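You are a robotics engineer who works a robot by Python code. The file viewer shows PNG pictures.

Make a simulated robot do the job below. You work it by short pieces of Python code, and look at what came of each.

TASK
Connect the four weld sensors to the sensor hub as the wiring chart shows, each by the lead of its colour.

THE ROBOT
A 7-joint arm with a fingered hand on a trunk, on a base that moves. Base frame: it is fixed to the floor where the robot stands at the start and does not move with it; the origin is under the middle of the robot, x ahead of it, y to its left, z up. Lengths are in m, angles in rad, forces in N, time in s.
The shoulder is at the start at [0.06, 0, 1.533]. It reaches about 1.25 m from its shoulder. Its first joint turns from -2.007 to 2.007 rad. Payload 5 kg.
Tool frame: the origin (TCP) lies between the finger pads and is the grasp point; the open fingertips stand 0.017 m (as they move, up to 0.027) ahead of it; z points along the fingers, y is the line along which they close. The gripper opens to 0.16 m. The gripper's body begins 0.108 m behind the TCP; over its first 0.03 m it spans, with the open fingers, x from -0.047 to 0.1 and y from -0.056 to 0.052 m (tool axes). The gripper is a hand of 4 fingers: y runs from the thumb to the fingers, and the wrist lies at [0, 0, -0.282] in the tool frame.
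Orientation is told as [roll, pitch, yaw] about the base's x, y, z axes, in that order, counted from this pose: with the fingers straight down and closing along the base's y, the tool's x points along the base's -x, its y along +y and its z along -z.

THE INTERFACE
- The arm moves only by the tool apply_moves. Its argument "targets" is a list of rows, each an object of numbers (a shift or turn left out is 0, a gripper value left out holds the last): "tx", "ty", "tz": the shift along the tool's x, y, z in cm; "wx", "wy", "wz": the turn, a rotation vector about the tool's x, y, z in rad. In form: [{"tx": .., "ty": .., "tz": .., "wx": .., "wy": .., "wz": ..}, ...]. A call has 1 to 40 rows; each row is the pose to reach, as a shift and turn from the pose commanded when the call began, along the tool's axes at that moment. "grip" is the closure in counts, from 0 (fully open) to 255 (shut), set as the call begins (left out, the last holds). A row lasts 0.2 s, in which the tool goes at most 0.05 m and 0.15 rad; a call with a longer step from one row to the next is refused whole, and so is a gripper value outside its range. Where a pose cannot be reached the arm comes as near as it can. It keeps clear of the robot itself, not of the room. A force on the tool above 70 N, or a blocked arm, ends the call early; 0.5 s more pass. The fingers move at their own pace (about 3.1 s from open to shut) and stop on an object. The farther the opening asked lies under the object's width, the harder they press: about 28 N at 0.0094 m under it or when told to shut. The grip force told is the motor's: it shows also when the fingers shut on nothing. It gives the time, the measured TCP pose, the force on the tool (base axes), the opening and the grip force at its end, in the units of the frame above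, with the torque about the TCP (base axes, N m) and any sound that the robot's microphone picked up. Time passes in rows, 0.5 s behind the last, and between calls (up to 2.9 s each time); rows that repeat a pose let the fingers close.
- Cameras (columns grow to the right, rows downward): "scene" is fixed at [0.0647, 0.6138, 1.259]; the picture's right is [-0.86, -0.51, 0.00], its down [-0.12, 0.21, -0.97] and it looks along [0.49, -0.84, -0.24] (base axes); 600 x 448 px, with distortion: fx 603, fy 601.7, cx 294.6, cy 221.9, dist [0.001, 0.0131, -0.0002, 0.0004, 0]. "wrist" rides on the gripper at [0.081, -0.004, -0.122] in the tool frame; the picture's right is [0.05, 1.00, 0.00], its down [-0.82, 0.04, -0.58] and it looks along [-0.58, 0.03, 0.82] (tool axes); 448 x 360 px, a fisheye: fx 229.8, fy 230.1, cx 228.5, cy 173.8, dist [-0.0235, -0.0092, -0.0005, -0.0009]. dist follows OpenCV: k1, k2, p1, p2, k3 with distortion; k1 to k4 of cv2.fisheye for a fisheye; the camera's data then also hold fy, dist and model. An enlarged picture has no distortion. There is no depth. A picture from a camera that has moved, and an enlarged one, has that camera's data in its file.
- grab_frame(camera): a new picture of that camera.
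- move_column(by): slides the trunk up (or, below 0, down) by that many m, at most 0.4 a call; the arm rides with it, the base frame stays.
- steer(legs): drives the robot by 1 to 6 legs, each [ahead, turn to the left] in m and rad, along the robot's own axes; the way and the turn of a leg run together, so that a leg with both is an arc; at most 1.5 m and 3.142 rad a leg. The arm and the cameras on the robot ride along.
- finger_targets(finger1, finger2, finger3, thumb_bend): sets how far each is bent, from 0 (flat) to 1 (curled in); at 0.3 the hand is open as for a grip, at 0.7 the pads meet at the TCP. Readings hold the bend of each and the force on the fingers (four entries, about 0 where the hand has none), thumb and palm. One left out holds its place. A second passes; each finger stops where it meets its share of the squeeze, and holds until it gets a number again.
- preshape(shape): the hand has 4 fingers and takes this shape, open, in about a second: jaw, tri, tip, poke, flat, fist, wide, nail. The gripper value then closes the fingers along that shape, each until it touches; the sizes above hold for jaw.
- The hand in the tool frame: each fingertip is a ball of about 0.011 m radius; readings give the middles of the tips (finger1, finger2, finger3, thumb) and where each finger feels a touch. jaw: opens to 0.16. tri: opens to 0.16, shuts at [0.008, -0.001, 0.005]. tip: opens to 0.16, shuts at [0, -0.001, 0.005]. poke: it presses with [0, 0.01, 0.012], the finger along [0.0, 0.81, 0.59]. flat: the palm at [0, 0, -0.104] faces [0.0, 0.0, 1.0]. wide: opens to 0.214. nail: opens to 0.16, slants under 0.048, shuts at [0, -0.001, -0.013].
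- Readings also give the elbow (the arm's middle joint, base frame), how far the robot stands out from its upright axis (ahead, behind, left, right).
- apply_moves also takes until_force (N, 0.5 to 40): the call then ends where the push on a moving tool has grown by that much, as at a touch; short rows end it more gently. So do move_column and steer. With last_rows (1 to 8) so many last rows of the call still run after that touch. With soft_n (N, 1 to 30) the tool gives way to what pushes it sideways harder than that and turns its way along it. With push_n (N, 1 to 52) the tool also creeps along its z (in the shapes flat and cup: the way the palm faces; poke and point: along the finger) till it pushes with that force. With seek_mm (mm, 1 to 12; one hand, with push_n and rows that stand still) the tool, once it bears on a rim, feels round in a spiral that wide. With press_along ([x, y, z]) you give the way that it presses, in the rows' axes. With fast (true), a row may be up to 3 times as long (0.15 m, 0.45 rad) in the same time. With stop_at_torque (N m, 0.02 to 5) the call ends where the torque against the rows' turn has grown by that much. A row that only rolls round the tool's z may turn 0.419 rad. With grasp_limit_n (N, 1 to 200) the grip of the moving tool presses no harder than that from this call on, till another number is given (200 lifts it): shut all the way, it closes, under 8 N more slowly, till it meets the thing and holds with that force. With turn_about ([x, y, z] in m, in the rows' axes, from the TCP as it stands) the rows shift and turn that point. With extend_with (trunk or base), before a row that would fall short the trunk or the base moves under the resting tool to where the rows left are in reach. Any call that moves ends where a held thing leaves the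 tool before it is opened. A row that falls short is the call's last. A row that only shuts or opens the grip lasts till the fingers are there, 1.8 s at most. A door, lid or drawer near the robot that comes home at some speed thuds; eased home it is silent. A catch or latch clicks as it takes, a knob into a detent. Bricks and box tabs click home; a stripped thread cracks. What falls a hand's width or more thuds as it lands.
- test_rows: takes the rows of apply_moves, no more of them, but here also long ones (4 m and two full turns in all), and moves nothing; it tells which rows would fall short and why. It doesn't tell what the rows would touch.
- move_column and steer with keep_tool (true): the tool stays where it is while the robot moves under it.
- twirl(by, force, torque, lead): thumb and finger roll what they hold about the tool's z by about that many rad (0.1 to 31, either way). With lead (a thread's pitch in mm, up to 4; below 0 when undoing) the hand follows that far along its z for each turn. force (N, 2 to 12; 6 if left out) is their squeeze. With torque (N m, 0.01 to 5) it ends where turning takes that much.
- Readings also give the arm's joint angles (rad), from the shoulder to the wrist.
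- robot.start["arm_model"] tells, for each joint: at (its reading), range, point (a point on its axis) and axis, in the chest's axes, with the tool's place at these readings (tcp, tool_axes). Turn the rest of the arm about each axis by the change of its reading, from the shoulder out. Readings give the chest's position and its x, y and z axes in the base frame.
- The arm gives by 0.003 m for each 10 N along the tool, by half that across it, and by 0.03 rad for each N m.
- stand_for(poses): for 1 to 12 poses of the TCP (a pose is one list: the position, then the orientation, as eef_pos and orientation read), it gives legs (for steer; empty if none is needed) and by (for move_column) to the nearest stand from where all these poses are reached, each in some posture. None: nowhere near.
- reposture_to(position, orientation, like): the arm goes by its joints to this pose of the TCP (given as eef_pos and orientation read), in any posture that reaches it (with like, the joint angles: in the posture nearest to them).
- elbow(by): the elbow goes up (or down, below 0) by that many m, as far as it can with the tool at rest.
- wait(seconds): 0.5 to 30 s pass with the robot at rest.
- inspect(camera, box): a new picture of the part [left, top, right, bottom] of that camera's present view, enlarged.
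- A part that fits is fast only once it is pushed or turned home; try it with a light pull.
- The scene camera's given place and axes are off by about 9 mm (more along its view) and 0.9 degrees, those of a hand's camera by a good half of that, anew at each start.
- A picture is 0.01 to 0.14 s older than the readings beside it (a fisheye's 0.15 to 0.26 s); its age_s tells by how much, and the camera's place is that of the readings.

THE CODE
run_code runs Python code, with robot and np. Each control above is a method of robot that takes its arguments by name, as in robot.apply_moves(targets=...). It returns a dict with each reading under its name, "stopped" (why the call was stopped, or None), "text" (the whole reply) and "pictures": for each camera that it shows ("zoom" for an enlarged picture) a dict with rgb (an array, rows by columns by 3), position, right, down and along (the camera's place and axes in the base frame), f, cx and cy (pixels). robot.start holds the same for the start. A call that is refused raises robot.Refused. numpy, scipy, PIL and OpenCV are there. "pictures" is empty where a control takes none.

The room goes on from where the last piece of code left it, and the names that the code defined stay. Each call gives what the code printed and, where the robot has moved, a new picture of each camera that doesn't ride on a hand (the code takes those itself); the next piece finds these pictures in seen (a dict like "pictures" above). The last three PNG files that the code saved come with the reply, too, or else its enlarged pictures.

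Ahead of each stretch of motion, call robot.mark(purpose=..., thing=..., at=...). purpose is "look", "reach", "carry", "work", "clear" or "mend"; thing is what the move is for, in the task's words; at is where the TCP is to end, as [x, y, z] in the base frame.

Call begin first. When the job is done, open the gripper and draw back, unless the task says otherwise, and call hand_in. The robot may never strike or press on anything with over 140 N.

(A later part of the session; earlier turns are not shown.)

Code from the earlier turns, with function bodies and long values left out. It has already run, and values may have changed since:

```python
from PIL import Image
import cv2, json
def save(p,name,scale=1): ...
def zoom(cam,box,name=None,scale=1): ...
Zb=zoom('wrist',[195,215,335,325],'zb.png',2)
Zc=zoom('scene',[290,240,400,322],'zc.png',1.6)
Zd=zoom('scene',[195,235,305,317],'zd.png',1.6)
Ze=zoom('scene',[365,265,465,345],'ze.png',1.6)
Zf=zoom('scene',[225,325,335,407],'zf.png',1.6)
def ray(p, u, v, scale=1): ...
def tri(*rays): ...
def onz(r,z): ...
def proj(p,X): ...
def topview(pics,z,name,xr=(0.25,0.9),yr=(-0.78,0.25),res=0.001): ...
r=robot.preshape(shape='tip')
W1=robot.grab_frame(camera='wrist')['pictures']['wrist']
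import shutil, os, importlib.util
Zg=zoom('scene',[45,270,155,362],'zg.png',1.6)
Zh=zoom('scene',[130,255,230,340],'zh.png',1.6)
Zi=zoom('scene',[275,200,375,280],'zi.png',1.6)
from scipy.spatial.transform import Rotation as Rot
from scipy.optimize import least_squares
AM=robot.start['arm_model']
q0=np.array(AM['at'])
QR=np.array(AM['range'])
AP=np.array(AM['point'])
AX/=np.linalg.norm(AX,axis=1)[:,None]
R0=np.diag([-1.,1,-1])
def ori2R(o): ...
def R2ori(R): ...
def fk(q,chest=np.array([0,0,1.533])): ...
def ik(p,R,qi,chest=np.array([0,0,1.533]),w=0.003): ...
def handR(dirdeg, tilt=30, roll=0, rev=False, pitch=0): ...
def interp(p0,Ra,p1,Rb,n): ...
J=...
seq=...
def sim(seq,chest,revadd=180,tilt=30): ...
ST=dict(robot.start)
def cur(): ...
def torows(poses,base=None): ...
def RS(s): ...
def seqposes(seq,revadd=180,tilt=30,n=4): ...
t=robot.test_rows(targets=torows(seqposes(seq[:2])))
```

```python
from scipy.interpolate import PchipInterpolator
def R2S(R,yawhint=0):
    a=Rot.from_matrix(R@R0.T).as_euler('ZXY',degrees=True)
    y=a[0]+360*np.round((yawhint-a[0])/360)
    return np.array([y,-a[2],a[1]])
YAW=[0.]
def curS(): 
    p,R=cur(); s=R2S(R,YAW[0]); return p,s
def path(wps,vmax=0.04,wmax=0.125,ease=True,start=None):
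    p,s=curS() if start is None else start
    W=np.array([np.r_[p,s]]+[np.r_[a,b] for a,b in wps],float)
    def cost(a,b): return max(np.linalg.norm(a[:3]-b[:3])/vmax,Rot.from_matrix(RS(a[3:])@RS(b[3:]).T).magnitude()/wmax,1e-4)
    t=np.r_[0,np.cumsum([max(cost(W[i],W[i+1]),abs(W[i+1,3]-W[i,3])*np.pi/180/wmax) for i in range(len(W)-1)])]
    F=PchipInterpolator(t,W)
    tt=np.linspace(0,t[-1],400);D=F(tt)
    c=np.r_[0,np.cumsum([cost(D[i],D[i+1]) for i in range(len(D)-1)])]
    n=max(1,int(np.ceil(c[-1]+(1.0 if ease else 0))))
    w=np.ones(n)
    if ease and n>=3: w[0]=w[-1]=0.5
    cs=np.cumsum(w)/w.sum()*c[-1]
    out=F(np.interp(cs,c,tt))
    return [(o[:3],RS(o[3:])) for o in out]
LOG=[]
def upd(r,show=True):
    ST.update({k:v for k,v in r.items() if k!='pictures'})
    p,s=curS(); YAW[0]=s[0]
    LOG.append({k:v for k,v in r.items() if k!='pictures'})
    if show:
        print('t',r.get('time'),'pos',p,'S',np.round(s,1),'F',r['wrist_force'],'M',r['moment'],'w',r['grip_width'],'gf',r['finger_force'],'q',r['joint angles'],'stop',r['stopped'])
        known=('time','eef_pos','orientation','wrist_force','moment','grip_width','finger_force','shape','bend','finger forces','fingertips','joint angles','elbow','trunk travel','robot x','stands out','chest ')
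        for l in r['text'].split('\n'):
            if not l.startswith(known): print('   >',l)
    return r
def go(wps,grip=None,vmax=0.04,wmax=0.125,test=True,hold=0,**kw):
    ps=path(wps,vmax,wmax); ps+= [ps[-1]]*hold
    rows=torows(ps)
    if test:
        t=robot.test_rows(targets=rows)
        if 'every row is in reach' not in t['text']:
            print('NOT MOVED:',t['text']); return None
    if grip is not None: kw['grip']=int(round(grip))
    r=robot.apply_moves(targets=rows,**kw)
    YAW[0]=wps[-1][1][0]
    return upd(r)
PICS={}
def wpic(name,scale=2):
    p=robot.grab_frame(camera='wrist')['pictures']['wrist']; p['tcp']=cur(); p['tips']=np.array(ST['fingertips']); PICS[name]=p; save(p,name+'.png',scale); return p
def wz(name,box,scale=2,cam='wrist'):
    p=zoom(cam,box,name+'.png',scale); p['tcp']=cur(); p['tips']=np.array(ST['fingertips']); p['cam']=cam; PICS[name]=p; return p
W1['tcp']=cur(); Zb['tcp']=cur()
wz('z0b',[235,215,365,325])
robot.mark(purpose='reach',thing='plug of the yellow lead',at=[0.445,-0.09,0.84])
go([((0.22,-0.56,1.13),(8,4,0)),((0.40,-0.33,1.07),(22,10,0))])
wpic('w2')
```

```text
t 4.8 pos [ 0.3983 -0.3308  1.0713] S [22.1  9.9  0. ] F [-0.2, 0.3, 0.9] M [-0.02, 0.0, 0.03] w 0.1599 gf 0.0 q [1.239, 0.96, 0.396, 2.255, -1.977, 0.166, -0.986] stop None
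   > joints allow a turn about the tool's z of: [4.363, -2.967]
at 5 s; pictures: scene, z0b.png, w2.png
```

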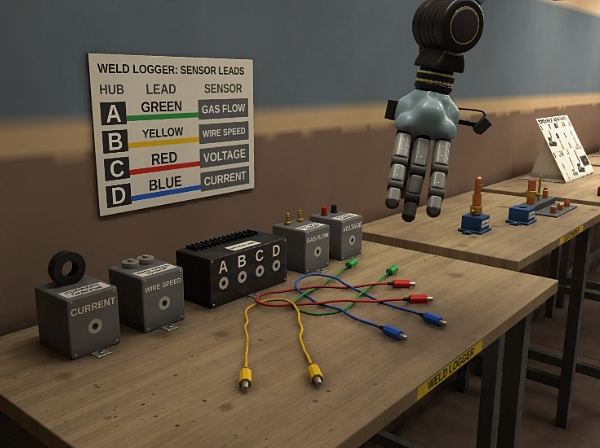

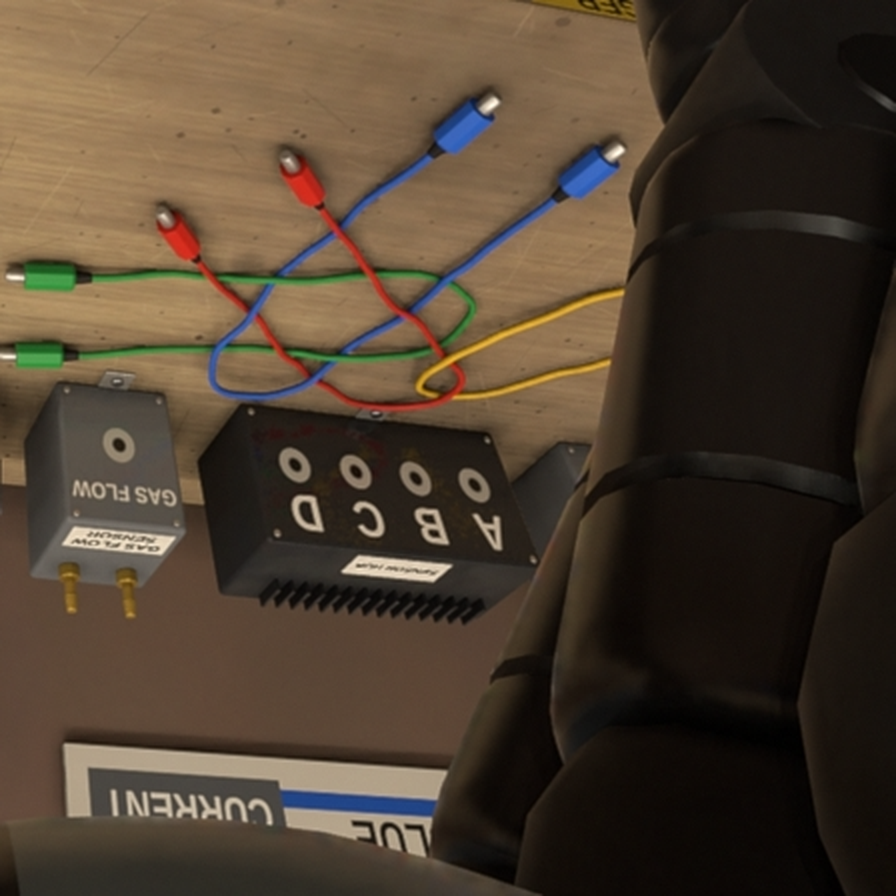

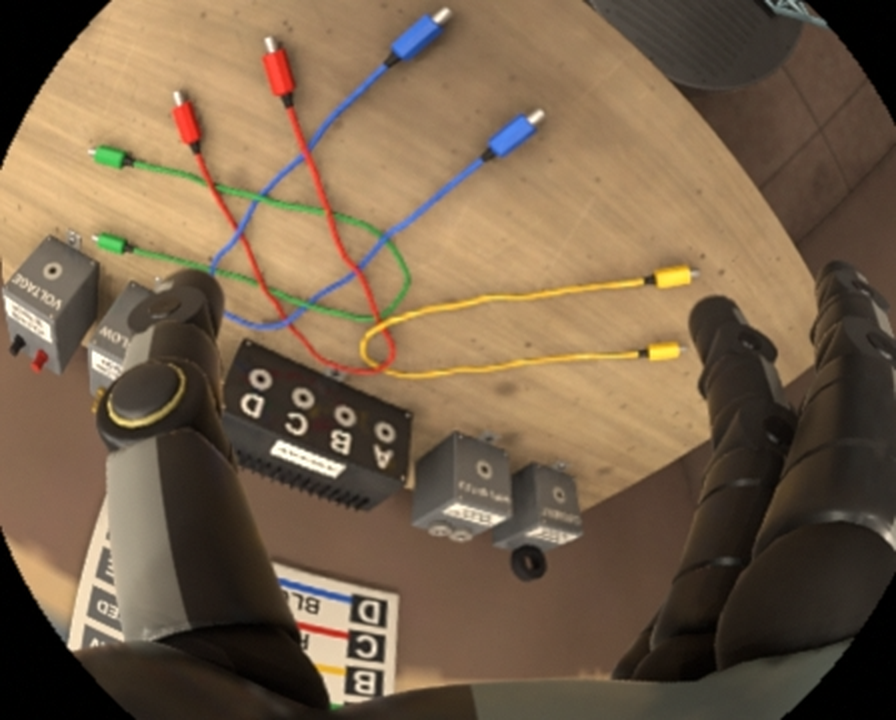

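```python
wz('w2a',[110,160,215,255],2); wz('w2b',[205,195,305,290],2); wz('s2h',[375,60,505,230],1.6,cam='scene')
wz('w2c',[0,100,70,170]); wz('w2d',[305,115,365,195]); wz('w2e',[185,0,280,90]); wz('w2f',[35,10,155,135])
for n in('w2c','w2d','w2e','w2f'): os.rename(n+'.png',n+'.tmp')
```

```text
at 5 s; pictures: w2a.png, w2b.png, s2h.png
```

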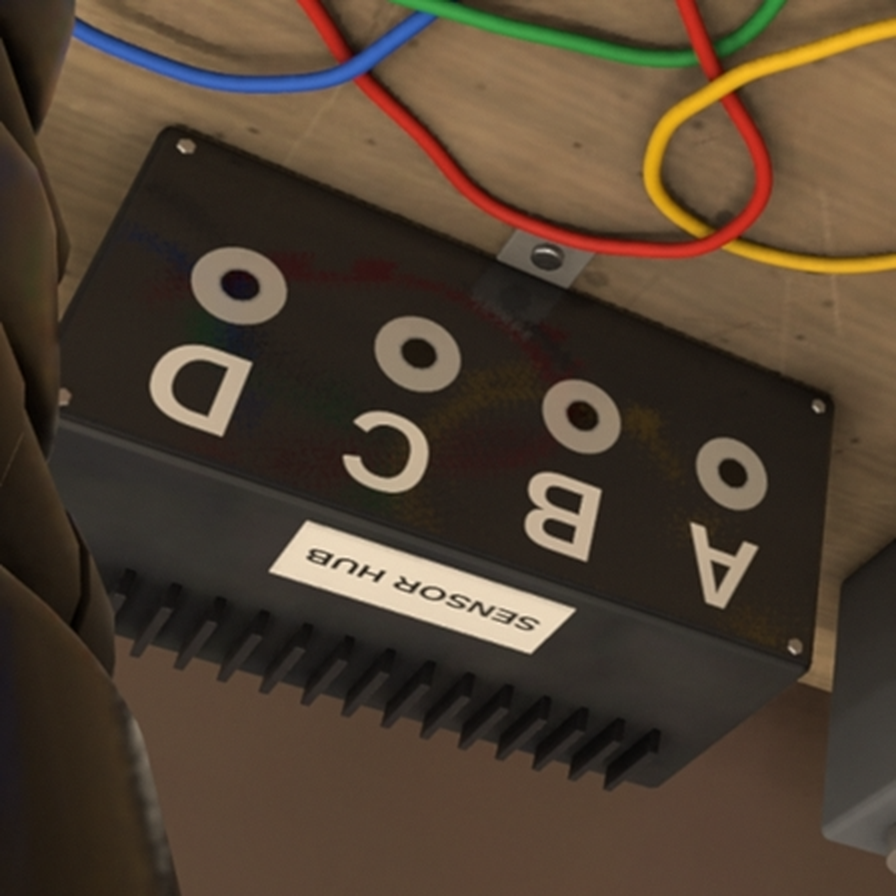

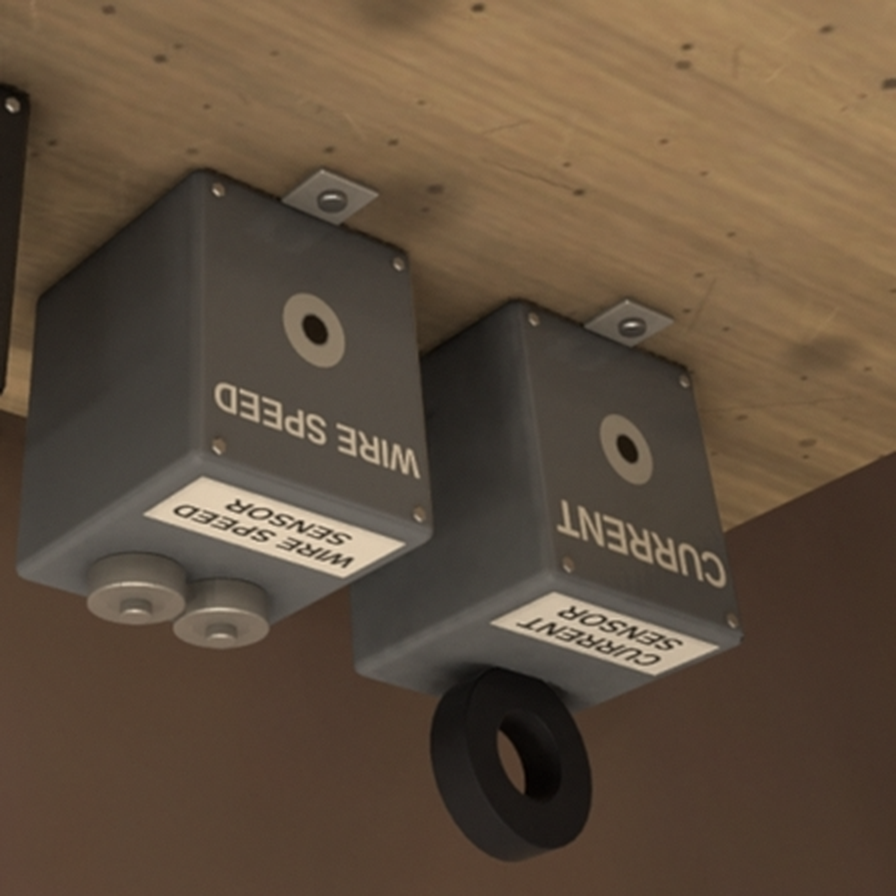

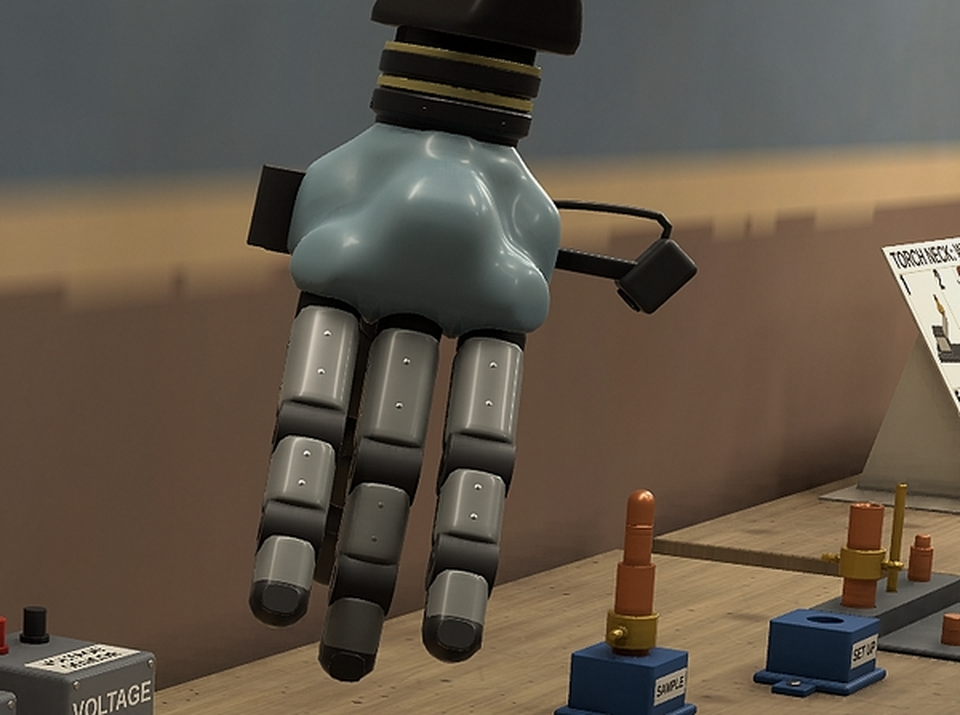

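```python
def montage(names,out,scale=2):
    ims=[Image.fromarray(PICS[n]['rgb']) for n in names]
    ims=[i.resize((int(i.width*scale),int(i.height*scale)),Image.LANCZOS) for i in ims]
    W=sum(i.width for i in ims);H=max(i.height for i in ims)
    m=Image.new('RGB',(W,H));x=0
    for i in ims: m.paste(i,(x,0));x+=i.width
    m.save(out)
montage(['w2c','w2d'],'m1.png');montage(['w2e','w2f'],'m2.png')
```

```text
at 5 s; pictures: m1.png, m2.png
```

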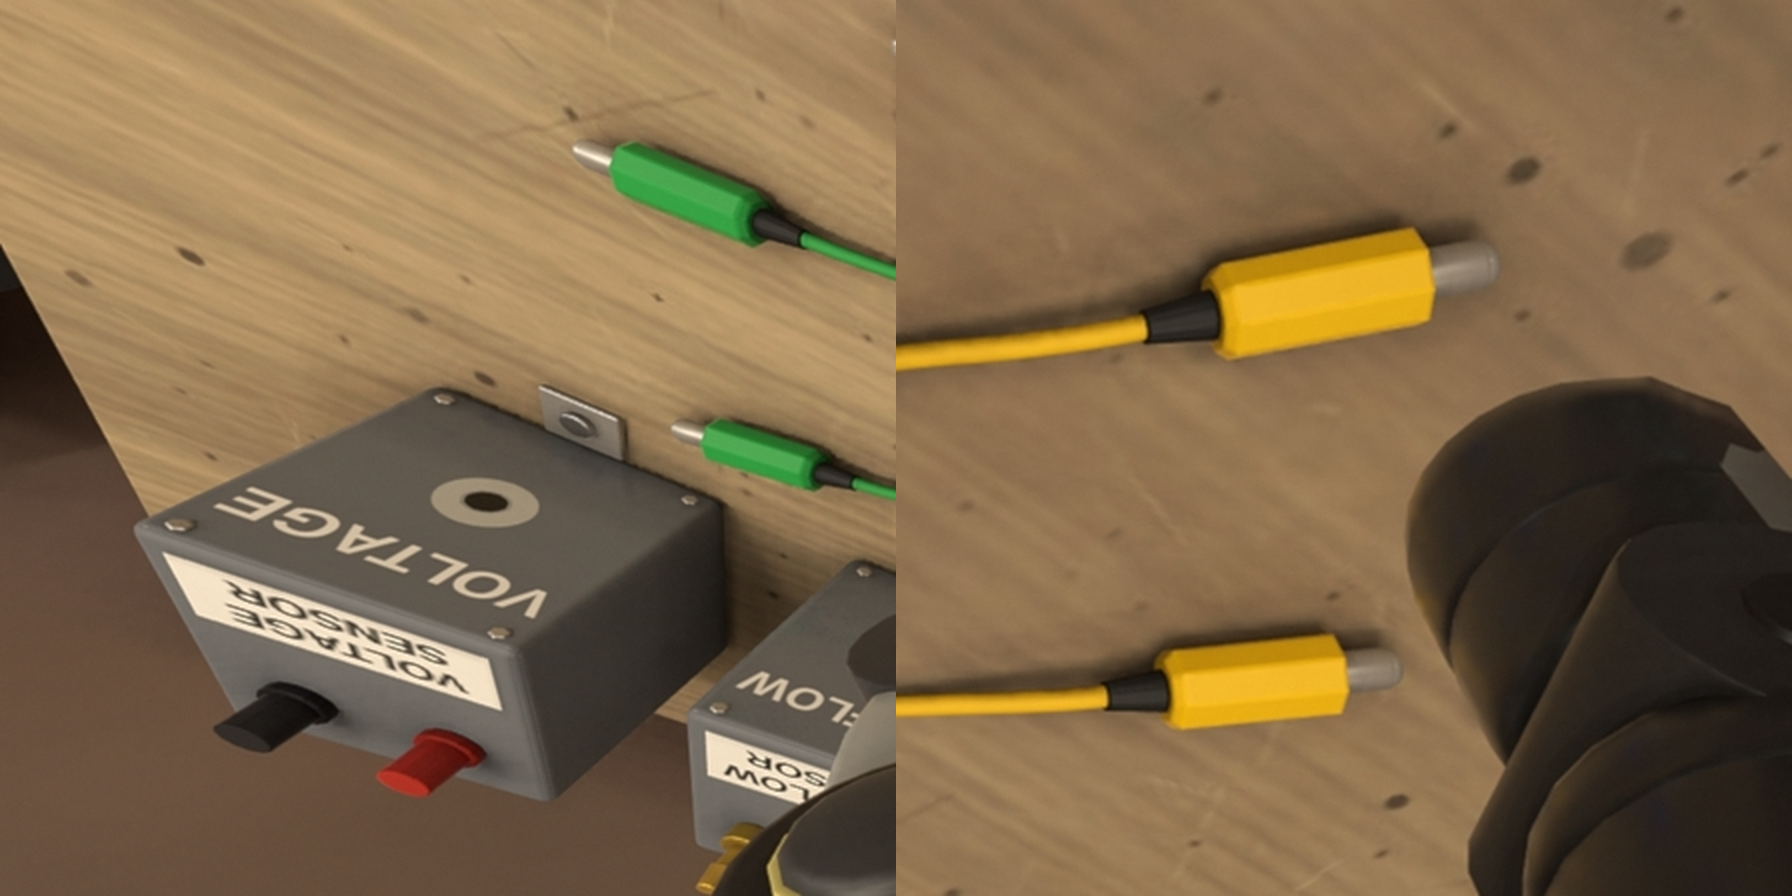

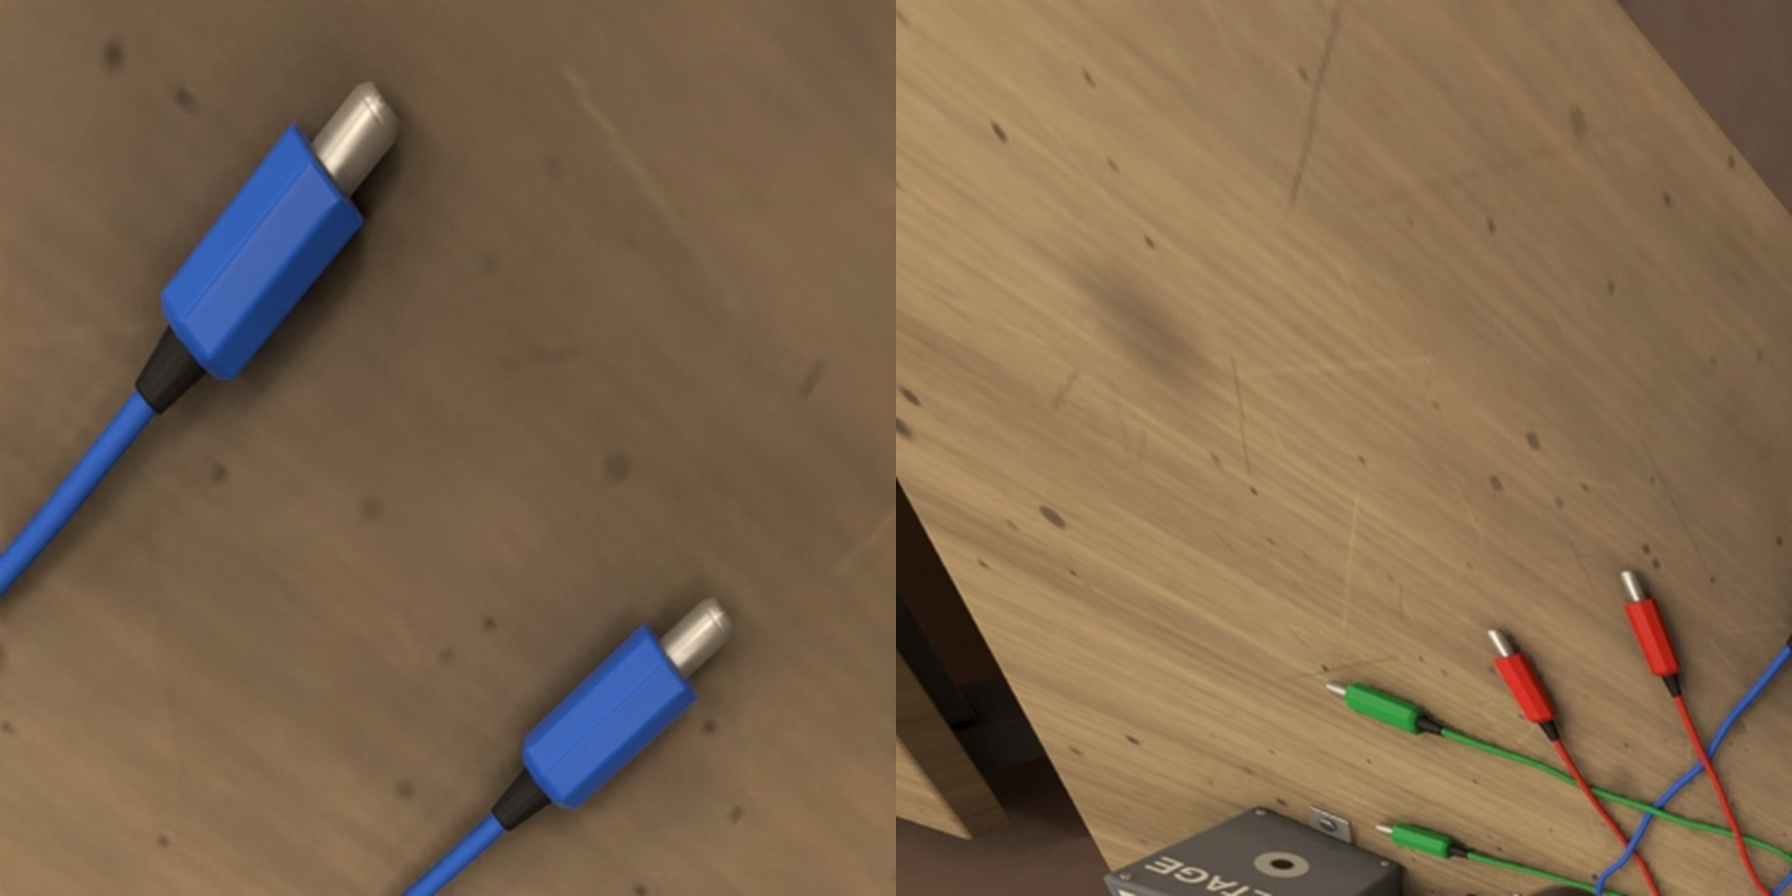

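```python
for n,p in dict(Zc=Zc,Zd=Zd,Ze=Ze,Zf=Zf,Zg=Zg,Zh=Zh,Zi=Zi).items(): p['cam']='scene'; PICS[n]=p
Zb['cam']='wrist'; PICS['Zb']=Zb
def ringfit(p,u,v,scale):
    g=cv2.cvtColor(p['rgb'],cv2.COLOR_RGB2GRAY).astype(np.float32)
    c=np.array([(u+.5)/scale-.5,(v+.5)/scale-.5])
    from scipy.ndimage import map_coordinates as mc, gaussian_filter1d as gf
    pts=[]
    for a in np.linspace(0,2*np.pi,48,endpoint=False):
        rs=np.arange(0,140,0.1);d=np.array([np.cos(a),np.sin(a)])
        pr=mc(g,[c[1]+rs*d[1],c[0]+rs*d[0]],order=1,mode='nearest'); pr=gf(pr,4)
        base=pr[:10].mean()
        i=np.argmax(pr>base+30)
        if i==0: continue
        top=pr[i:int(i*1.9)+8].max(); k=i+np.argmax(pr[i:int(i*1.9)+8])
        seg=pr[k:int(i*3.2)+25]
        if len(seg)<5: continue
        lo=seg.min(); j=np.argmax(seg<(top+lo)/2)
        if j>0: pts.append(c+d*rs[k+j])
    pts=np.array(pts,np.float32)
    for it in range(3):
        e=cv2.fitEllipse(pts); A=Rot.from_euler('z',-e[2],degrees=True).as_matrix()[:2,:2]
        q=(pts-e[0])@A.T/(np.array(e[1])/2); res=(np.linalg.norm(q,axis=1)-1)*np.mean(e[1])/2
        pts=pts[np.abs(res)<max(0.3,2*np.median(np.abs(res))*1.5)]
    return (np.array(e[0])+.5)*scale-.5,np.array(e[1]),float(np.std(res))
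OBS=[]
JN=('A','B','C','D','CUR','WIRE','GAS','VOLT')
def add(pic,scale,**pts):
    for k,(u,v) in pts.items():
        sig=1.0/scale*1.2
        if k in JN:
            try:
                c,ax,e=ringfit(PICS[pic],u,v,scale)
                if np.hypot(c[0]-u,c[1]-v)<0.12*scale*ax.max()+2 and e<0.8: print(pic,k,np.round(c-[u,v],1),np.round(ax,1),round(e,2)); u,v=c; sig=0.3
                else: print(pic,k,'ringfit off',c,e)
            except Exception as ex: print(pic,k,'fail')
        elif 'back' in k or 'tip' in k: sig*=2
        OBS.append((pic,k,(u+.5)/scale-.5,(v+.5)/scale-.5,sig))
add('Zd',1.6,A=(250,418),B=(412,364),C=(565,313),D=(708,265),hubTL=(154,232),hubBL=(165,610),hubTR=(785,46),hubBR=(785,383))
add('Zg',1.6,CUR=(442,435),curTL=(257,258),curTR=(587,160),curBL=(291,664),curBR=(613,546))
add('Zh',1.6,WIRE=(350,402),wireTL=(191,221),wireTR=(483,135),wireBL=(213,623),wireBR=(499,517))
add('Zi',1.6,GAS=(415,461),gasTL=(326,300),gasTR=(509,246),gasBL=(323,633),gasBR=(503,567),VOLT=(721,358),voltTL=(648,206),voltTR=(806,159),voltBL=(640,517),voltBR=(797,460))
add('Ze',1.6,r1back=(233,167),r2back=(374,306),b1back=(519,437),b2back=(166,552))
add('Zc',1.6,g1back=(491,234),g2back=(848,291))
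add('Zf',1.6,spot1=(899,575),spot2=(785,662),spot3=(448,610),y1tip=(176,552),y2tip=(821,513))
add('w2a',2,D=(239,285),C=(418,354),B=(581,416),A=(731,474),hubBR=(185,146),hubBL=(818,406),hubTL=(795,646))
add('w2b',2,WIRE=(315,330),wireBR=(218,189),wireBL=(399,264),wireTR=(219,445),wireTL=(419,513),CUR=(627,449),curBR=(533,320),curBL=(685,382),curTR=(569,565),curTL=(732,621))
add('w2c',2,VOLT=(485,502),voltBR=(445,398),voltBL=(689,499),voltTR=(178,525),voltTL=(501,633),gasBR=(864,571),gasTR=(718,708),g1back=(853,483),g2back=(802,239))
add('w2d',2,spot1=(627,170),spot2=(751,250),spot3=(501,801),y2tip=(601,262),y1tip=(505,665))
add('w2e',2,b1back=(148,400),b2back=(499,820))
add('w2f',2,r1back=(659,738),r2back=(782,696))
add('Zb',2,B=(666,522),C=(603,515),D=(540,508),GAS=(355,487),VOLT=(169,466),voltBR=(118,408),voltBL=(219,420),voltTR=(111,538),voltTL=(224,549),gasBR=(299,428),gasBL=(397,438),gasTR=(308,560),gasTL=(416,570),hubBR=(493,452),hubBL=(742,481),hubTR=(521,580),g1back=(312,393),g2back=(327,312))
add('z0b',2,D=(295,465),C=(355,471),B=(415,478),A=(475,485),GAS=(119,445),hubBR=(250,411),hubBL=(487,439),hubTR=(277,534),hubTL=(534,560),b1back=(433,154),b2back=(556,198),r1back=(198,260),r2back=(321,208))
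def camR(p): return np.stack([p['right'],p['down'],p['along']],1)
CAL=dict(scene=np.zeros(6),wrist=np.zeros(6)); VC={}
def vkey(p): return tuple(np.round(p['position'],4))
def corr(p,cal=None,vc=None):
    cam=p.get('cam','wrist' if p.get('model')=='fisheye' else 'scene' if p.get('model')=='radial' else None)
    c=(cal or CAL)[cam]; R=camR(p); q=dict(p)
    if cam=='wrist': c=c+(VC if vc is None else vc).get(vkey(p),0)
    q['position']=p['position']+R@c[:3]; R2=R@Rot.from_rotvec(c[3:]).as_matrix()
    q['right'],q['down'],q['along']=R2.T
    return q
KNOWN=[]  # (pic, X, u, v, sigma px)
p=PICS['s2h']
for i,(u,v) in enumerate([(452,633),(347,655),(279,597)]): KNOWN.append(('s2h',p['tcp'][0]+p['tcp'][1]@p['tips'][i],(u+.5)/1.6-.5,(v+.5)/1.6-.5,2.5))
PTS={}; PRI={}
def bundle(verbose=True):
    names=sorted({o[1] for o in OBS if sum(1 for b in OBS if b[1]==o[1])>1}); obs=[o for o in OBS if o[1] in names]
    views=sorted({vkey(PICS[o[0]]) for o in obs if PICS[o[0]].get('cam','wrist')=='wrist'})
    X0=[PTS[n] if n in PTS else tri(*[ray(corr(PICS[o[0]]),o[2],o[3]) for o in obs if o[1]==n])[0] for n in names]
    x0=np.r_[CAL['scene'],CAL['wrist'],np.concatenate([VC.get(v,np.zeros(6)) for v in views]),np.ravel(X0)]
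    pics=sorted({o[0] for o in obs}|{k[0] for k in KNOWN}); by={pn:[o for o in obs if o[0]==pn] for pn in pics}
    idx={n:i for i,n in enumerate(names)}; nv=len(views)
    def f(x):
        cal=dict(scene=x[:6],wrist=x[6:12]); vc={v:x[12+6*i:18+6*i] for i,v in enumerate(views)}; X=x[12+6*nv:].reshape(-1,3)
        out=[]
        for pn in pics:
            q=corr(PICS[pn],cal,vc)
            if by[pn]:
                O=np.array([o[2:] for o in by[pn]]); out.append(((proj(q,X[[idx[o[1]] for o in by[pn]]])-O[:,:2])/O[:,2:]).ravel())
        for pn,Xk,u,v,sg in KNOWN: out.append((proj(corr(PICS[pn],cal,vc),Xk)[0]-[u,v])/sg)
        for n,(Xk,sg) in PRI.items(): out.append((X[idx[n]]-Xk)/sg)
        out.append(x[:6]/np.r_[[.006,.006,.01],[.011]*3]); out.append(x[6:12]/np.r_[[.0035,.0035,.005],[.007]*3])
        out.append(x[12:12+6*nv]/np.tile(np.r_[[.0004]*3,[.001]*3],nv))
        return np.concatenate(out)
    s=least_squares(f,x0,loss='soft_l1',f_scale=2,x_scale=0.001)
    x=s.x; CAL['scene']=x[:6];CAL['wrist']=x[6:12]
    for i,v in enumerate(views): VC[v]=x[12+6*i:18+6*i]
    C=np.linalg.inv(s.jac.T@s.jac); sd=np.sqrt(np.diag(C))
    for n in names: PTS[n]=x[12+6*nv:].reshape(-1,3)[idx[n]]
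    print('rms',np.sqrt(np.mean(s.fun**2)),'scene',x[:6],'wrist',x[6:12],'+-',sd[6:12])
    k=0
    for pn in pics:
        for o in by[pn]:
            if np.abs(s.fun[k:k+2]).max()>4: print('  big',pn,o[1],s.fun[k:k+2])
            k+=2
    for n in names:
        if n in JN or verbose: print(n,PTS[n],sd[12+6*nv:].reshape(-1,3)[idx[n]])
bundle()
```

```text
Zd A [-0.5  0.9] [48.1 69.3] 0.12
Zd B [-0.6  0.5] [45.5 67.2] 0.08
Zd C [-0.9  0.3] [42.7 64.8] 0.1
Zd D [-0.3 -0.1] [40.3 62.8] 0.1
Zg CUR [-0.4  0.4] [60.8 77.9] 0.1
Zh WIRE [-1.1  0.3] [55.3 74.4] 0.09
Zi GAS [-0.9 -0.6] [35.4 59.3] 0.11
Zi VOLT [ 0.1 -0.5] [30.8 55.4] 0.15
w2a D [-0.6  0.5] [37.6 48.8] 0.06
w2a C [-0.8 -0.3] [35.9 44.6] 0.05
w2a B [0.1 0.2] [33.7 42.1] 0.04
w2a A [ 0.2 -0.6] [31.2 39.9] 0.04
w2b WIRE [-1.4 -0.2] [26.5 40.3] 0.06
w2b CUR [-1.2 -0.1] [21.  38.4] 0.06
w2c VOLT [-0.5  0.1] [24.3 54.3] 0.07
Zb B [0.3 0.2] [13.  20.6] 0.05
Zb C [0.4 0. ] [13.4 20.3] 0.05
Zb D [-0.4 -0.1] [13.9 20.1] 0.04
Zb GAS [-0.   0.1] [15.2 19.3] 0.05
Zb VOLT [-0.9 -0.1] [16.9 18.7] 0.05
z0b D [-0.5 -0.3] [13.3 19.3] 0.04
z0b C [0.3 0.5] [12.8 19.4] 0.04
z0b B [0.2 0.3] [12.4 19.6] 0.04
z0b A [-1.1 -0.1] [11.9 19.9] 0.04
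z0b GAS [-0.6 -0.2] [14.5 18.4] 0.05
rms 17.742804544209296 scene [ 0.0014 -0.0136 -0.0151  0.0028  0.0009 -0.0039] wrist [-0.0013  0.0032  0.0104  0.0001  0.0113  0.0044] +- [0.0034 0.0015 0.0013 0.0025 0.0029 0.003 ]
  big w2d spot3 [   0.4486 -274.7525]
A [ 0.7329 -0.2574  0.8828] [0.0024 0.0038 0.0021]
B [ 0.7241 -0.3068  0.8825] [0.0023 0.0039 0.0022]
C [ 0.7152 -0.3564  0.8821] [0.0023 0.0039 0.0022]
CUR [0.7815 0.0151 0.8846] [0.0028 0.0035 0.0021]
D [ 0.7063 -0.4058  0.8819] [0.0022 0.004  0.0022]
GAS [ 0.6814 -0.5439  0.881 ] [0.0022 0.0043 0.0024]
VOLT [ 0.6576 -0.6776  0.88  ] [0.0022 0.0045 0.0027]
WIRE [ 0.7576 -0.1187  0.8837] [0.0026 0.0036 0.0021]
b1back [ 0.3838 -0.3872  0.8474] [0.0017 0.0036 0.0018]
b2back [ 0.4232 -0.2945  0.8478] [0.0017 0.0035 0.0018]
curBL [0.7869 0.0524 0.8481] [0.0029 0.0035 0.0022]
curBR [ 0.7742 -0.0213  0.8474] [0.0028 0.0036 0.0022]
curTL [0.7873 0.0514 0.9345] [0.0029 0.0035 0.002 ]
curTR [ 0.7741 -0.0217  0.9342] [0.0027 0.0035 0.002 ]
g1back [ 0.6244 -0.5778  0.8444] [0.0023 0.0044 0.0025]
g2back [ 0.5246 -0.5798  0.8455] [0.0021 0.0042 0.0023]
gasBL [ 0.687  -0.5071  0.844 ] [0.0023 0.0043 0.0025]
gasBR [ 0.6741 -0.5805  0.8435] [0.0023 0.0044 0.0026]
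gasTL [ 0.6875 -0.5077  0.931 ] [0.0021 0.0042 0.0023]
gasTR [ 0.6744 -0.5813  0.9304] [0.0022 0.0043 0.0025]
hubBL [ 0.7367 -0.2303  0.8461] [0.0025 0.0038 0.0022]
hubBR [ 0.7005 -0.4323  0.8448] [0.0023 0.0041 0.0023]
hubTL [ 0.7369 -0.2308  0.9327] [0.0024 0.0037 0.002 ]
hubTR [ 0.7008 -0.4329  0.9315] [0.0022 0.0041 0.0022]
r1back [ 0.4971 -0.5118  0.8472] [0.002  0.0041 0.0021]
r2back [ 0.4364 -0.4426  0.8475] [0.0018 0.0039 0.0019]
spot1 [ 0.4056 -0.0654  0.8403] [0.0018 0.0031 0.0018]
spot2 [ 0.4081 -0.0316  0.8408] [0.0018 0.0031 0.0019]
spot3 [ 0.468  -0.0263  0.8352] [0.002  0.0031 0.0019]
voltBL [ 0.6634 -0.6406  0.8432] [0.0023 0.0045 0.0027]
voltBR [ 0.6498 -0.713   0.8429] [0.0023 0.0046 0.0028]
voltTL [ 0.6627 -0.6397  0.9302] [0.0022 0.0044 0.0026]
voltTR [ 0.6503 -0.7137  0.9296] [0.0022 0.0046 0.0027]
wireBL [ 0.763  -0.0815  0.8471] [0.0027 0.0036 0.0022]
wireBR [ 0.7501 -0.1551  0.8466] [0.0026 0.0037 0.0022]
wireTL [ 0.7635 -0.0824  0.9335] [0.0026 0.0036 0.002 ]
wireTR [ 0.7504 -0.1556  0.933 ] [0.0025 0.0036 0.002 ]
y1tip [0.501  0.002  0.8492] [0.0021 0.0032 0.0019]
y2tip [ 0.4186 -0.0624  0.8492] [0.0018 0.0031 0.0018]
at 5 s; pictures: none, as the robot has not moved
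```

```python
OBS[:]=[o for o in OBS if o[1]!='spot3']
import inspect as _i
LEVEL=[list(JN),[a+b for a in('cur','wire','hub','gas','volt') for b in('BL','BR')],[a+b for a in('cur','wire','hub','gas','volt') for b in('TL','TR')]]
def bundle(verbose=False):
    names=sorted({o[1] for o in OBS if sum(1 for b in OBS if b[1]==o[1])>1}); obs=[o for o in OBS if o[1] in names]
    views=sorted({vkey(PICS[o[0]]) for o in obs if PICS[o[0]].get('cam','wrist')=='wrist'})
    X0=[PTS[n] if n in PTS else tri(*[ray(corr(PICS[o[0]]),o[2],o[3]) for o in obs if o[1]==n])[0] for n in names]
    x0=np.r_[CAL['scene'],CAL['wrist'],np.concatenate([VC.get(v,np.zeros(6)) for v in views]),np.ravel(X0)]
    pics=sorted({o[0] for o in obs}|{k[0] for k in KNOWN}); by={pn:[o for o in obs if o[0]==pn] for pn in pics}
    idx={n:i for i,n in enumerate(names)}; nv=len(views)
    def f(x):
        cal=dict(scene=x[:6],wrist=x[6:12]); vc={v:x[12+6*i:18+6*i] for i,v in enumerate(views)}; X=x[12+6*nv:].reshape(-1,3)
        out=[]
        for pn in pics:
            q=corr(PICS[pn],cal,vc)
            if by[pn]:
                O=np.array([o[2:] for o in by[pn]]); out.append(((proj(q,X[[idx[o[1]] for o in by[pn]]])-O[:,:2])/O[:,2:]).ravel())
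        for pn,Xk,u,v,sg in KNOWN: out.append((proj(corr(PICS[pn],cal,vc),Xk)[0]-[u,v])/sg)
        for n,(Xk,sg) in PRI.items(): out.append((X[idx[n]]-Xk)/sg)
        for L in LEVEL:
            z=X[[idx[n] for n in L if n in idx],2]; out.append((z-z.mean())/0.0004)
        out.append(x[:6]/np.r_[[.006,.006,.01],[.011]*3]); out.append(x[6:12]/np.r_[[.0035,.0035,.005],[.007]*3])
        out.append(x[12:12+6*nv]/np.tile(np.r_[[.0004]*3,[.001]*3],nv))
        return np.concatenate(out)
    s=least_squares(f,x0,loss='soft_l1',f_scale=2,x_scale=0.001)
    x=s.x; CAL['scene']=x[:6];CAL['wrist']=x[6:12]
    for i,v in enumerate(views): VC[v]=x[12+6*i:18+6*i]
    C=np.linalg.inv(s.jac.T@s.jac); sd=np.sqrt(np.diag(C))
    for n in names: PTS[n]=x[12+6*nv:].reshape(-1,3)[idx[n]]
    print('rms',np.sqrt(np.mean(s.fun**2)),'scene',x[:6],'wrist',x[6:12],'+-',sd[6:12])
    print('view corr',np.array([VC[v] for v in views]))
    k=0
    for pn in pics:
        for o in by[pn]:
            if np.abs(s.fun[k:k+2]).max()>4: print('  big',pn,o[1],s.fun[k:k+2])
            k+=2
    print('known',s.fun[k:k+2*len(KNOWN)])
    for n in names:
        if n in JN or verbose or n[:4]=='spot' or 'back' in n or 'tip' in n: print(n,PTS[n],sd[12+6*nv:].reshape(-1,3)[idx[n]])
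bundle()
zp=PTS['y2tip'][2]
y2b=onz(ray(corr(PICS['w2d']),250,327,2),zp); y1b=onz(ray(corr(PICS['w2d']),212,697,2),zp)
for a,b in((y2b,PTS['y2tip']),(y1b,PTS['y1tip'])):
    d=b-a; print(a,b,np.linalg.norm(d),np.degrees(np.arctan2(d[1],d[0])))
d=PTS['y2tip']-y2b; d/=np.linalg.norm(d); g=PTS['y2tip']-0.033*d; yaw=np.degrees(np.arctan2(d[1],d[0]))
robot.mark(purpose='reach',thing='plug of the yellow lead',at=g.tolist())
go([((0.45,-0.19,1.02),(75,20,0)),(g+[0,0,0.09]-0.02*d,(yaw,30,0))],grip=200,hold=2)
wpic('w3')
```

```text
rms 0.5017398561864057 scene [ 0.0007 -0.0066 -0.0155  0.0105  0.0017 -0.0044] wrist [-0.0011  0.0043  0.0094 -0.0007  0.0064  0.0001] +- [0.0034 0.0015 0.0012 0.0027 0.0019 0.0024]
view corr [[ 0.      0.0001 -0.0001 -0.0028  0.0011  0.0004]
 [-0.0001 -0.0001  0.0002  0.0027 -0.0009 -0.0004]]
known [-1.1487 -0.0436  0.3016 -0.7976 -0.1652  0.4599]
A [ 0.7338 -0.2592  0.8841] [0.0023 0.0037 0.0021]
B [ 0.7249 -0.3087  0.8841] [0.0023 0.0038 0.0021]
C [ 0.716  -0.3582  0.8841] [0.0022 0.0039 0.0021]
CUR [0.7826 0.0135 0.8842] [0.0027 0.0035 0.002 ]
D [ 0.707  -0.4077  0.8842] [0.0022 0.0039 0.0021]
GAS [ 0.6819 -0.5458  0.8842] [0.0021 0.0042 0.002 ]
VOLT [ 0.658  -0.6794  0.8842] [0.0022 0.0044 0.0021]
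WIRE [ 0.7586 -0.1204  0.8842] [0.0025 0.0036 0.002 ]
b1back [ 0.3846 -0.3891  0.8485] [0.0017 0.0035 0.0017]
b2back [ 0.424  -0.2963  0.8484] [0.0017 0.0034 0.0017]
g1back [ 0.6251 -0.5799  0.8477] [0.0023 0.0043 0.0021]
g2back [ 0.5252 -0.5819  0.8484] [0.0021 0.0041 0.0019]
r1back [ 0.4978 -0.5139  0.8495] [0.002  0.004  0.0019]
r2back [ 0.4371 -0.4447  0.8491] [0.0018 0.0038 0.0018]
spot1 [ 0.4065 -0.0669  0.8393] [0.0018 0.003  0.0017]
spot2 [ 0.409  -0.0331  0.8395] [0.0018 0.003  0.0017]
y1tip [0.5019 0.0004 0.8481] [0.002  0.0031 0.0017]
y2tip [ 0.4195 -0.0639  0.8482] [0.0018 0.0031 0.0017]
[ 0.4572 -0.1097  0.8482] [ 0.4195 -0.0639  0.8482] 0.059402397466533294 129.48760566782371
[ 0.5353 -0.0487  0.8482] [0.5019 0.0004 0.8481] 0.059421688607609206 124.19922103467324
t 8.9 pos [ 0.4563 -0.1041  0.9365] S [129.1  30.    0.1] F [0.3, 0.1, 0.3] M [0.05, -0.01, 0.03] w 0.0351 gf 0.0 q [0.33, 1.274, -0.089, 1.878, -2.489, -0.565, -1.714] stop None
   > mean force: [0.34, 0.09, -0.07]
   > joints allow a turn about the tool's z of: [5.061, -1.571]
at 9 s; pictures: scene, w3.png
```

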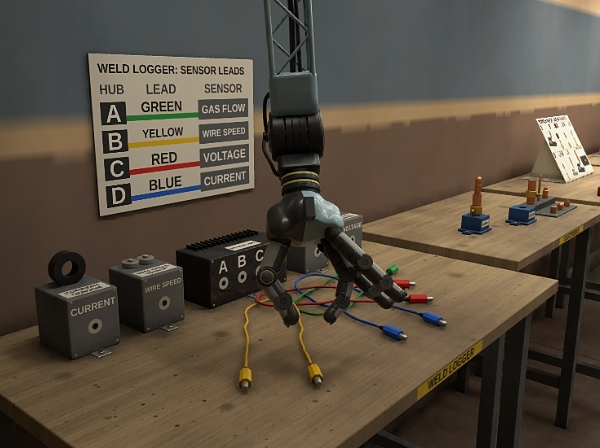

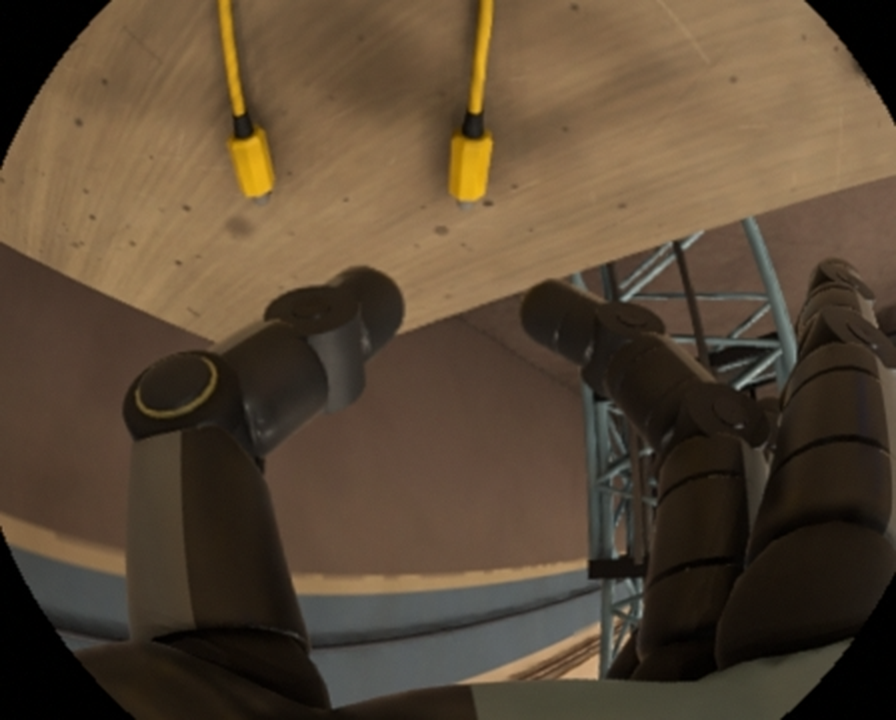

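```python
print(ST['fingertips'],ST['bend'])
wz('w3a',[200,45,270,125]); wz('w3b',[160,110,310,200]); wz('s3h',[245,190,425,345],1.6,cam='scene')
```

```text
[[0.0308, 0.1231, -0.0123], [-0.0004, 0.0283, 0.0065], [-0.0302, 0.1223, -0.013], [0.0002, -0.0306, 0.004]] [0.02, 0.61, 0.02, 0.61]
at 9 s; pictures: w3a.png, w3b.png, s3h.png
```

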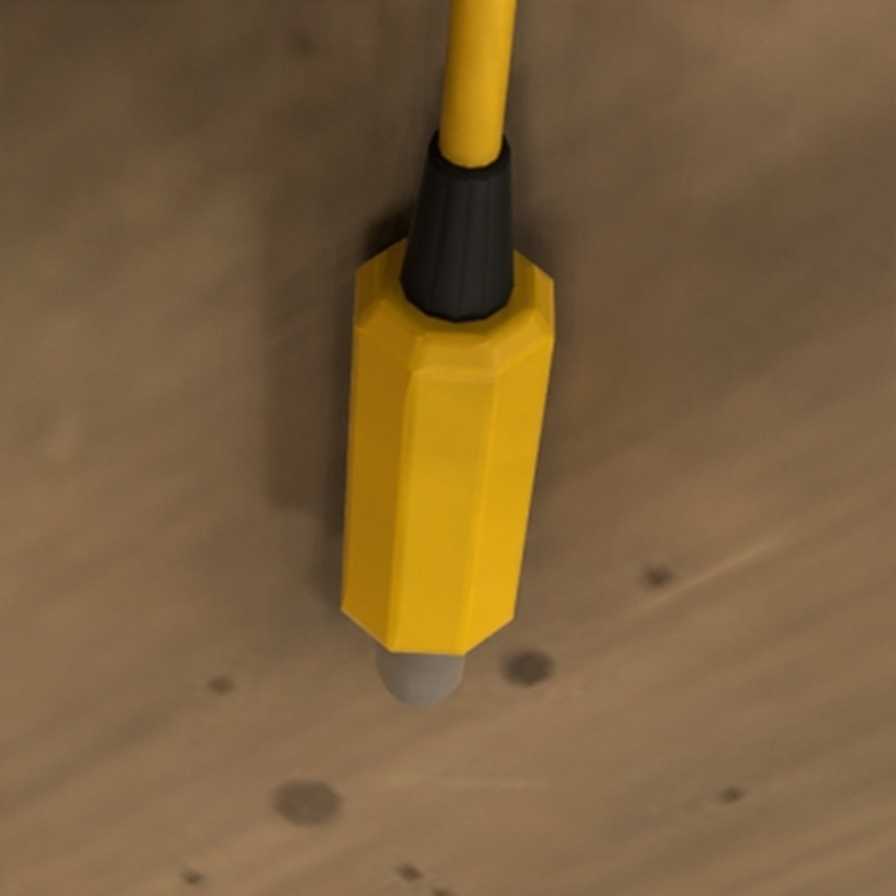

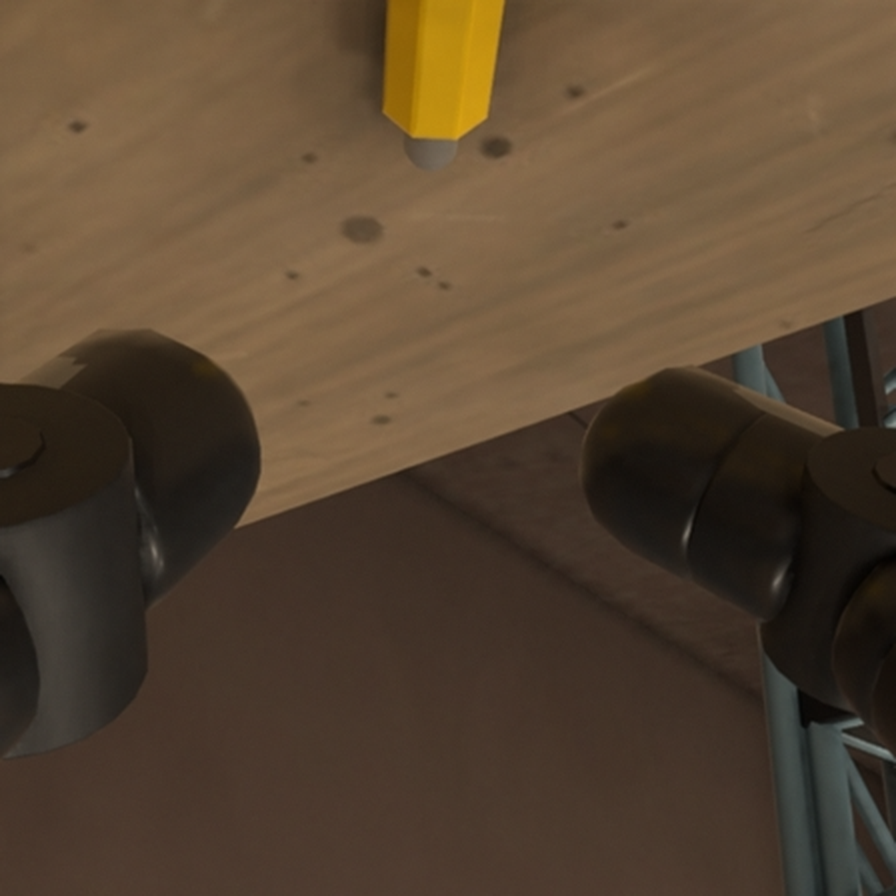

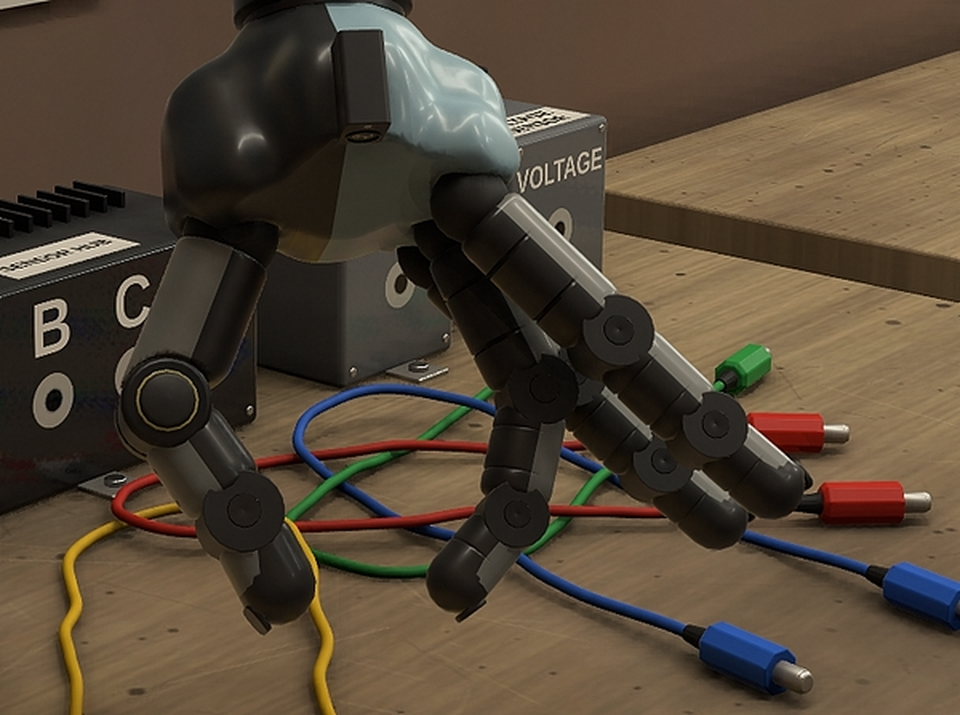

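```python
wz('s3t',[275,285,350,340],2,cam='scene')
add('w3a',2,spot1=(528,668),spot2=(307,802),spot4=(656,577),spot5=(220,685),y2back=(472,143))
add('w2d',2,spot4=(552,131),spot5=(626,316),y2back=(250,327))
add('Zf',1.6,spot4=(951,527),spot5=(703,606))
bundle()
for n in('s3t','w3b','s3h'):
    p=PICS[n]; X=p['tcp'][0]+p['tips']@p['tcp'][1].T; sc=1.6 if n=='s3h' else 2
    uv=(proj(corr(p),X)+.5)*sc-.5; print(n,uv)
    im=cv2.resize(p['rgb'],None,fx=sc,fy=sc,interpolation=cv2.INTER_CUBIC); im=np.clip(im*1.6,0,255).astype(np.uint8)
    q=corr(p)
    for x in X:
        d=x-q['position'];d/=np.linalg.norm(d);a=np.cross(d,[0,0,1]);a/=np.linalg.norm(a);b=np.cross(d,a)
        c=[x+0.011*(a*np.cos(t)+b*np.sin(t)) for t in np.linspace(0,6.283,40)]
        cv2.polylines(im,[((proj(q,np.array(c))+.5)*sc-.5).round().astype(np.int32)],False,(0,255,0),1)
    Image.fromarray(im).save('o_'+n+'.png')
```

```text
rms 0.5317568677695406 scene [-0.0016 -0.0064 -0.0141  0.0107  0.0029 -0.0038] wrist [-0.0032  0.0038  0.0108 -0.0019  0.0056  0.0005] +- [0.0008 0.0012 0.001  0.0022 0.0017 0.0022]
view corr [[ 0.0001  0.0002 -0.0001 -0.0028  0.0012  0.0007]
 [-0.0002 -0.0001 -0.0001  0.0026 -0.0017 -0.0005]
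 [ 0.0001 -0.      0.0002  0.      0.0004 -0.0001]]
known [-0.1248 -0.1781  1.2218 -0.9058  0.7966  0.3394]
A [ 0.7365 -0.2615  0.8832] [0.0012 0.0014 0.0018]
B [ 0.7275 -0.311   0.8832] [0.0012 0.0014 0.0018]
C [ 0.7185 -0.3606  0.8832] [0.0012 0.0014 0.0018]
CUR [0.7857 0.0116 0.8833] [0.0016 0.0016 0.0017]
D [ 0.7094 -0.4101  0.8833] [0.0012 0.0014 0.0018]
GAS [ 0.6841 -0.5484  0.8833] [0.0012 0.0015 0.0018]
VOLT [ 0.6599 -0.6821  0.8833] [0.0015 0.0016 0.0018]
WIRE [ 0.7615 -0.1225  0.8833] [0.0014 0.0014 0.0018]
b1back [ 0.3865 -0.3912  0.8474] [0.0008 0.0009 0.0013]
b2back [ 0.4262 -0.2984  0.8472] [0.0008 0.0008 0.0014]
g1back [ 0.6271 -0.5825  0.8467] [0.0015 0.0017 0.0018]
g2back [ 0.5271 -0.5842  0.8474] [0.0014 0.0015 0.0016]
r1back [ 0.4998 -0.5162  0.8485] [0.0012 0.0016 0.0016]
r2back [ 0.4391 -0.4469  0.848 ] [0.0011 0.0014 0.0015]
spot1 [ 0.4089 -0.0687  0.8382] [0.0007 0.0008 0.0013]
spot2 [ 0.4117 -0.0348  0.8382] [0.0008 0.0009 0.0013]
spot4 [ 0.4088 -0.087   0.8382] [0.0007 0.0007 0.0013]
spot5 [ 0.4316 -0.0435  0.8382] [0.0008 0.0009 0.0013]
y1tip [ 0.5046 -0.0013  0.8469] [0.001  0.0011 0.0014]
y2back [ 0.46   -0.1122  0.8462] [0.0008 0.0008 0.0015]
y2tip [ 0.422  -0.0657  0.847 ] [0.0008 0.0009 0.0013]
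s3t [[1777.2341  278.1448]
 [ 897.2405  481.4181]
 [1952.8693  162.1904]
 [ 259.7367  491.1953]]
w3b [[1856.4918  316.4944]
 [ 683.9996  461.0832]
 [1476.3872  808.6819]
 [ 146.8224  443.0905]]
s3h [[715.0921 516.4074]
 [462.0497 574.8587]
 [765.596  483.0647]
 [278.7353 577.6701]]
at 9 s; pictures: o_s3t.png, o_w3b.png, o_s3h.png
```

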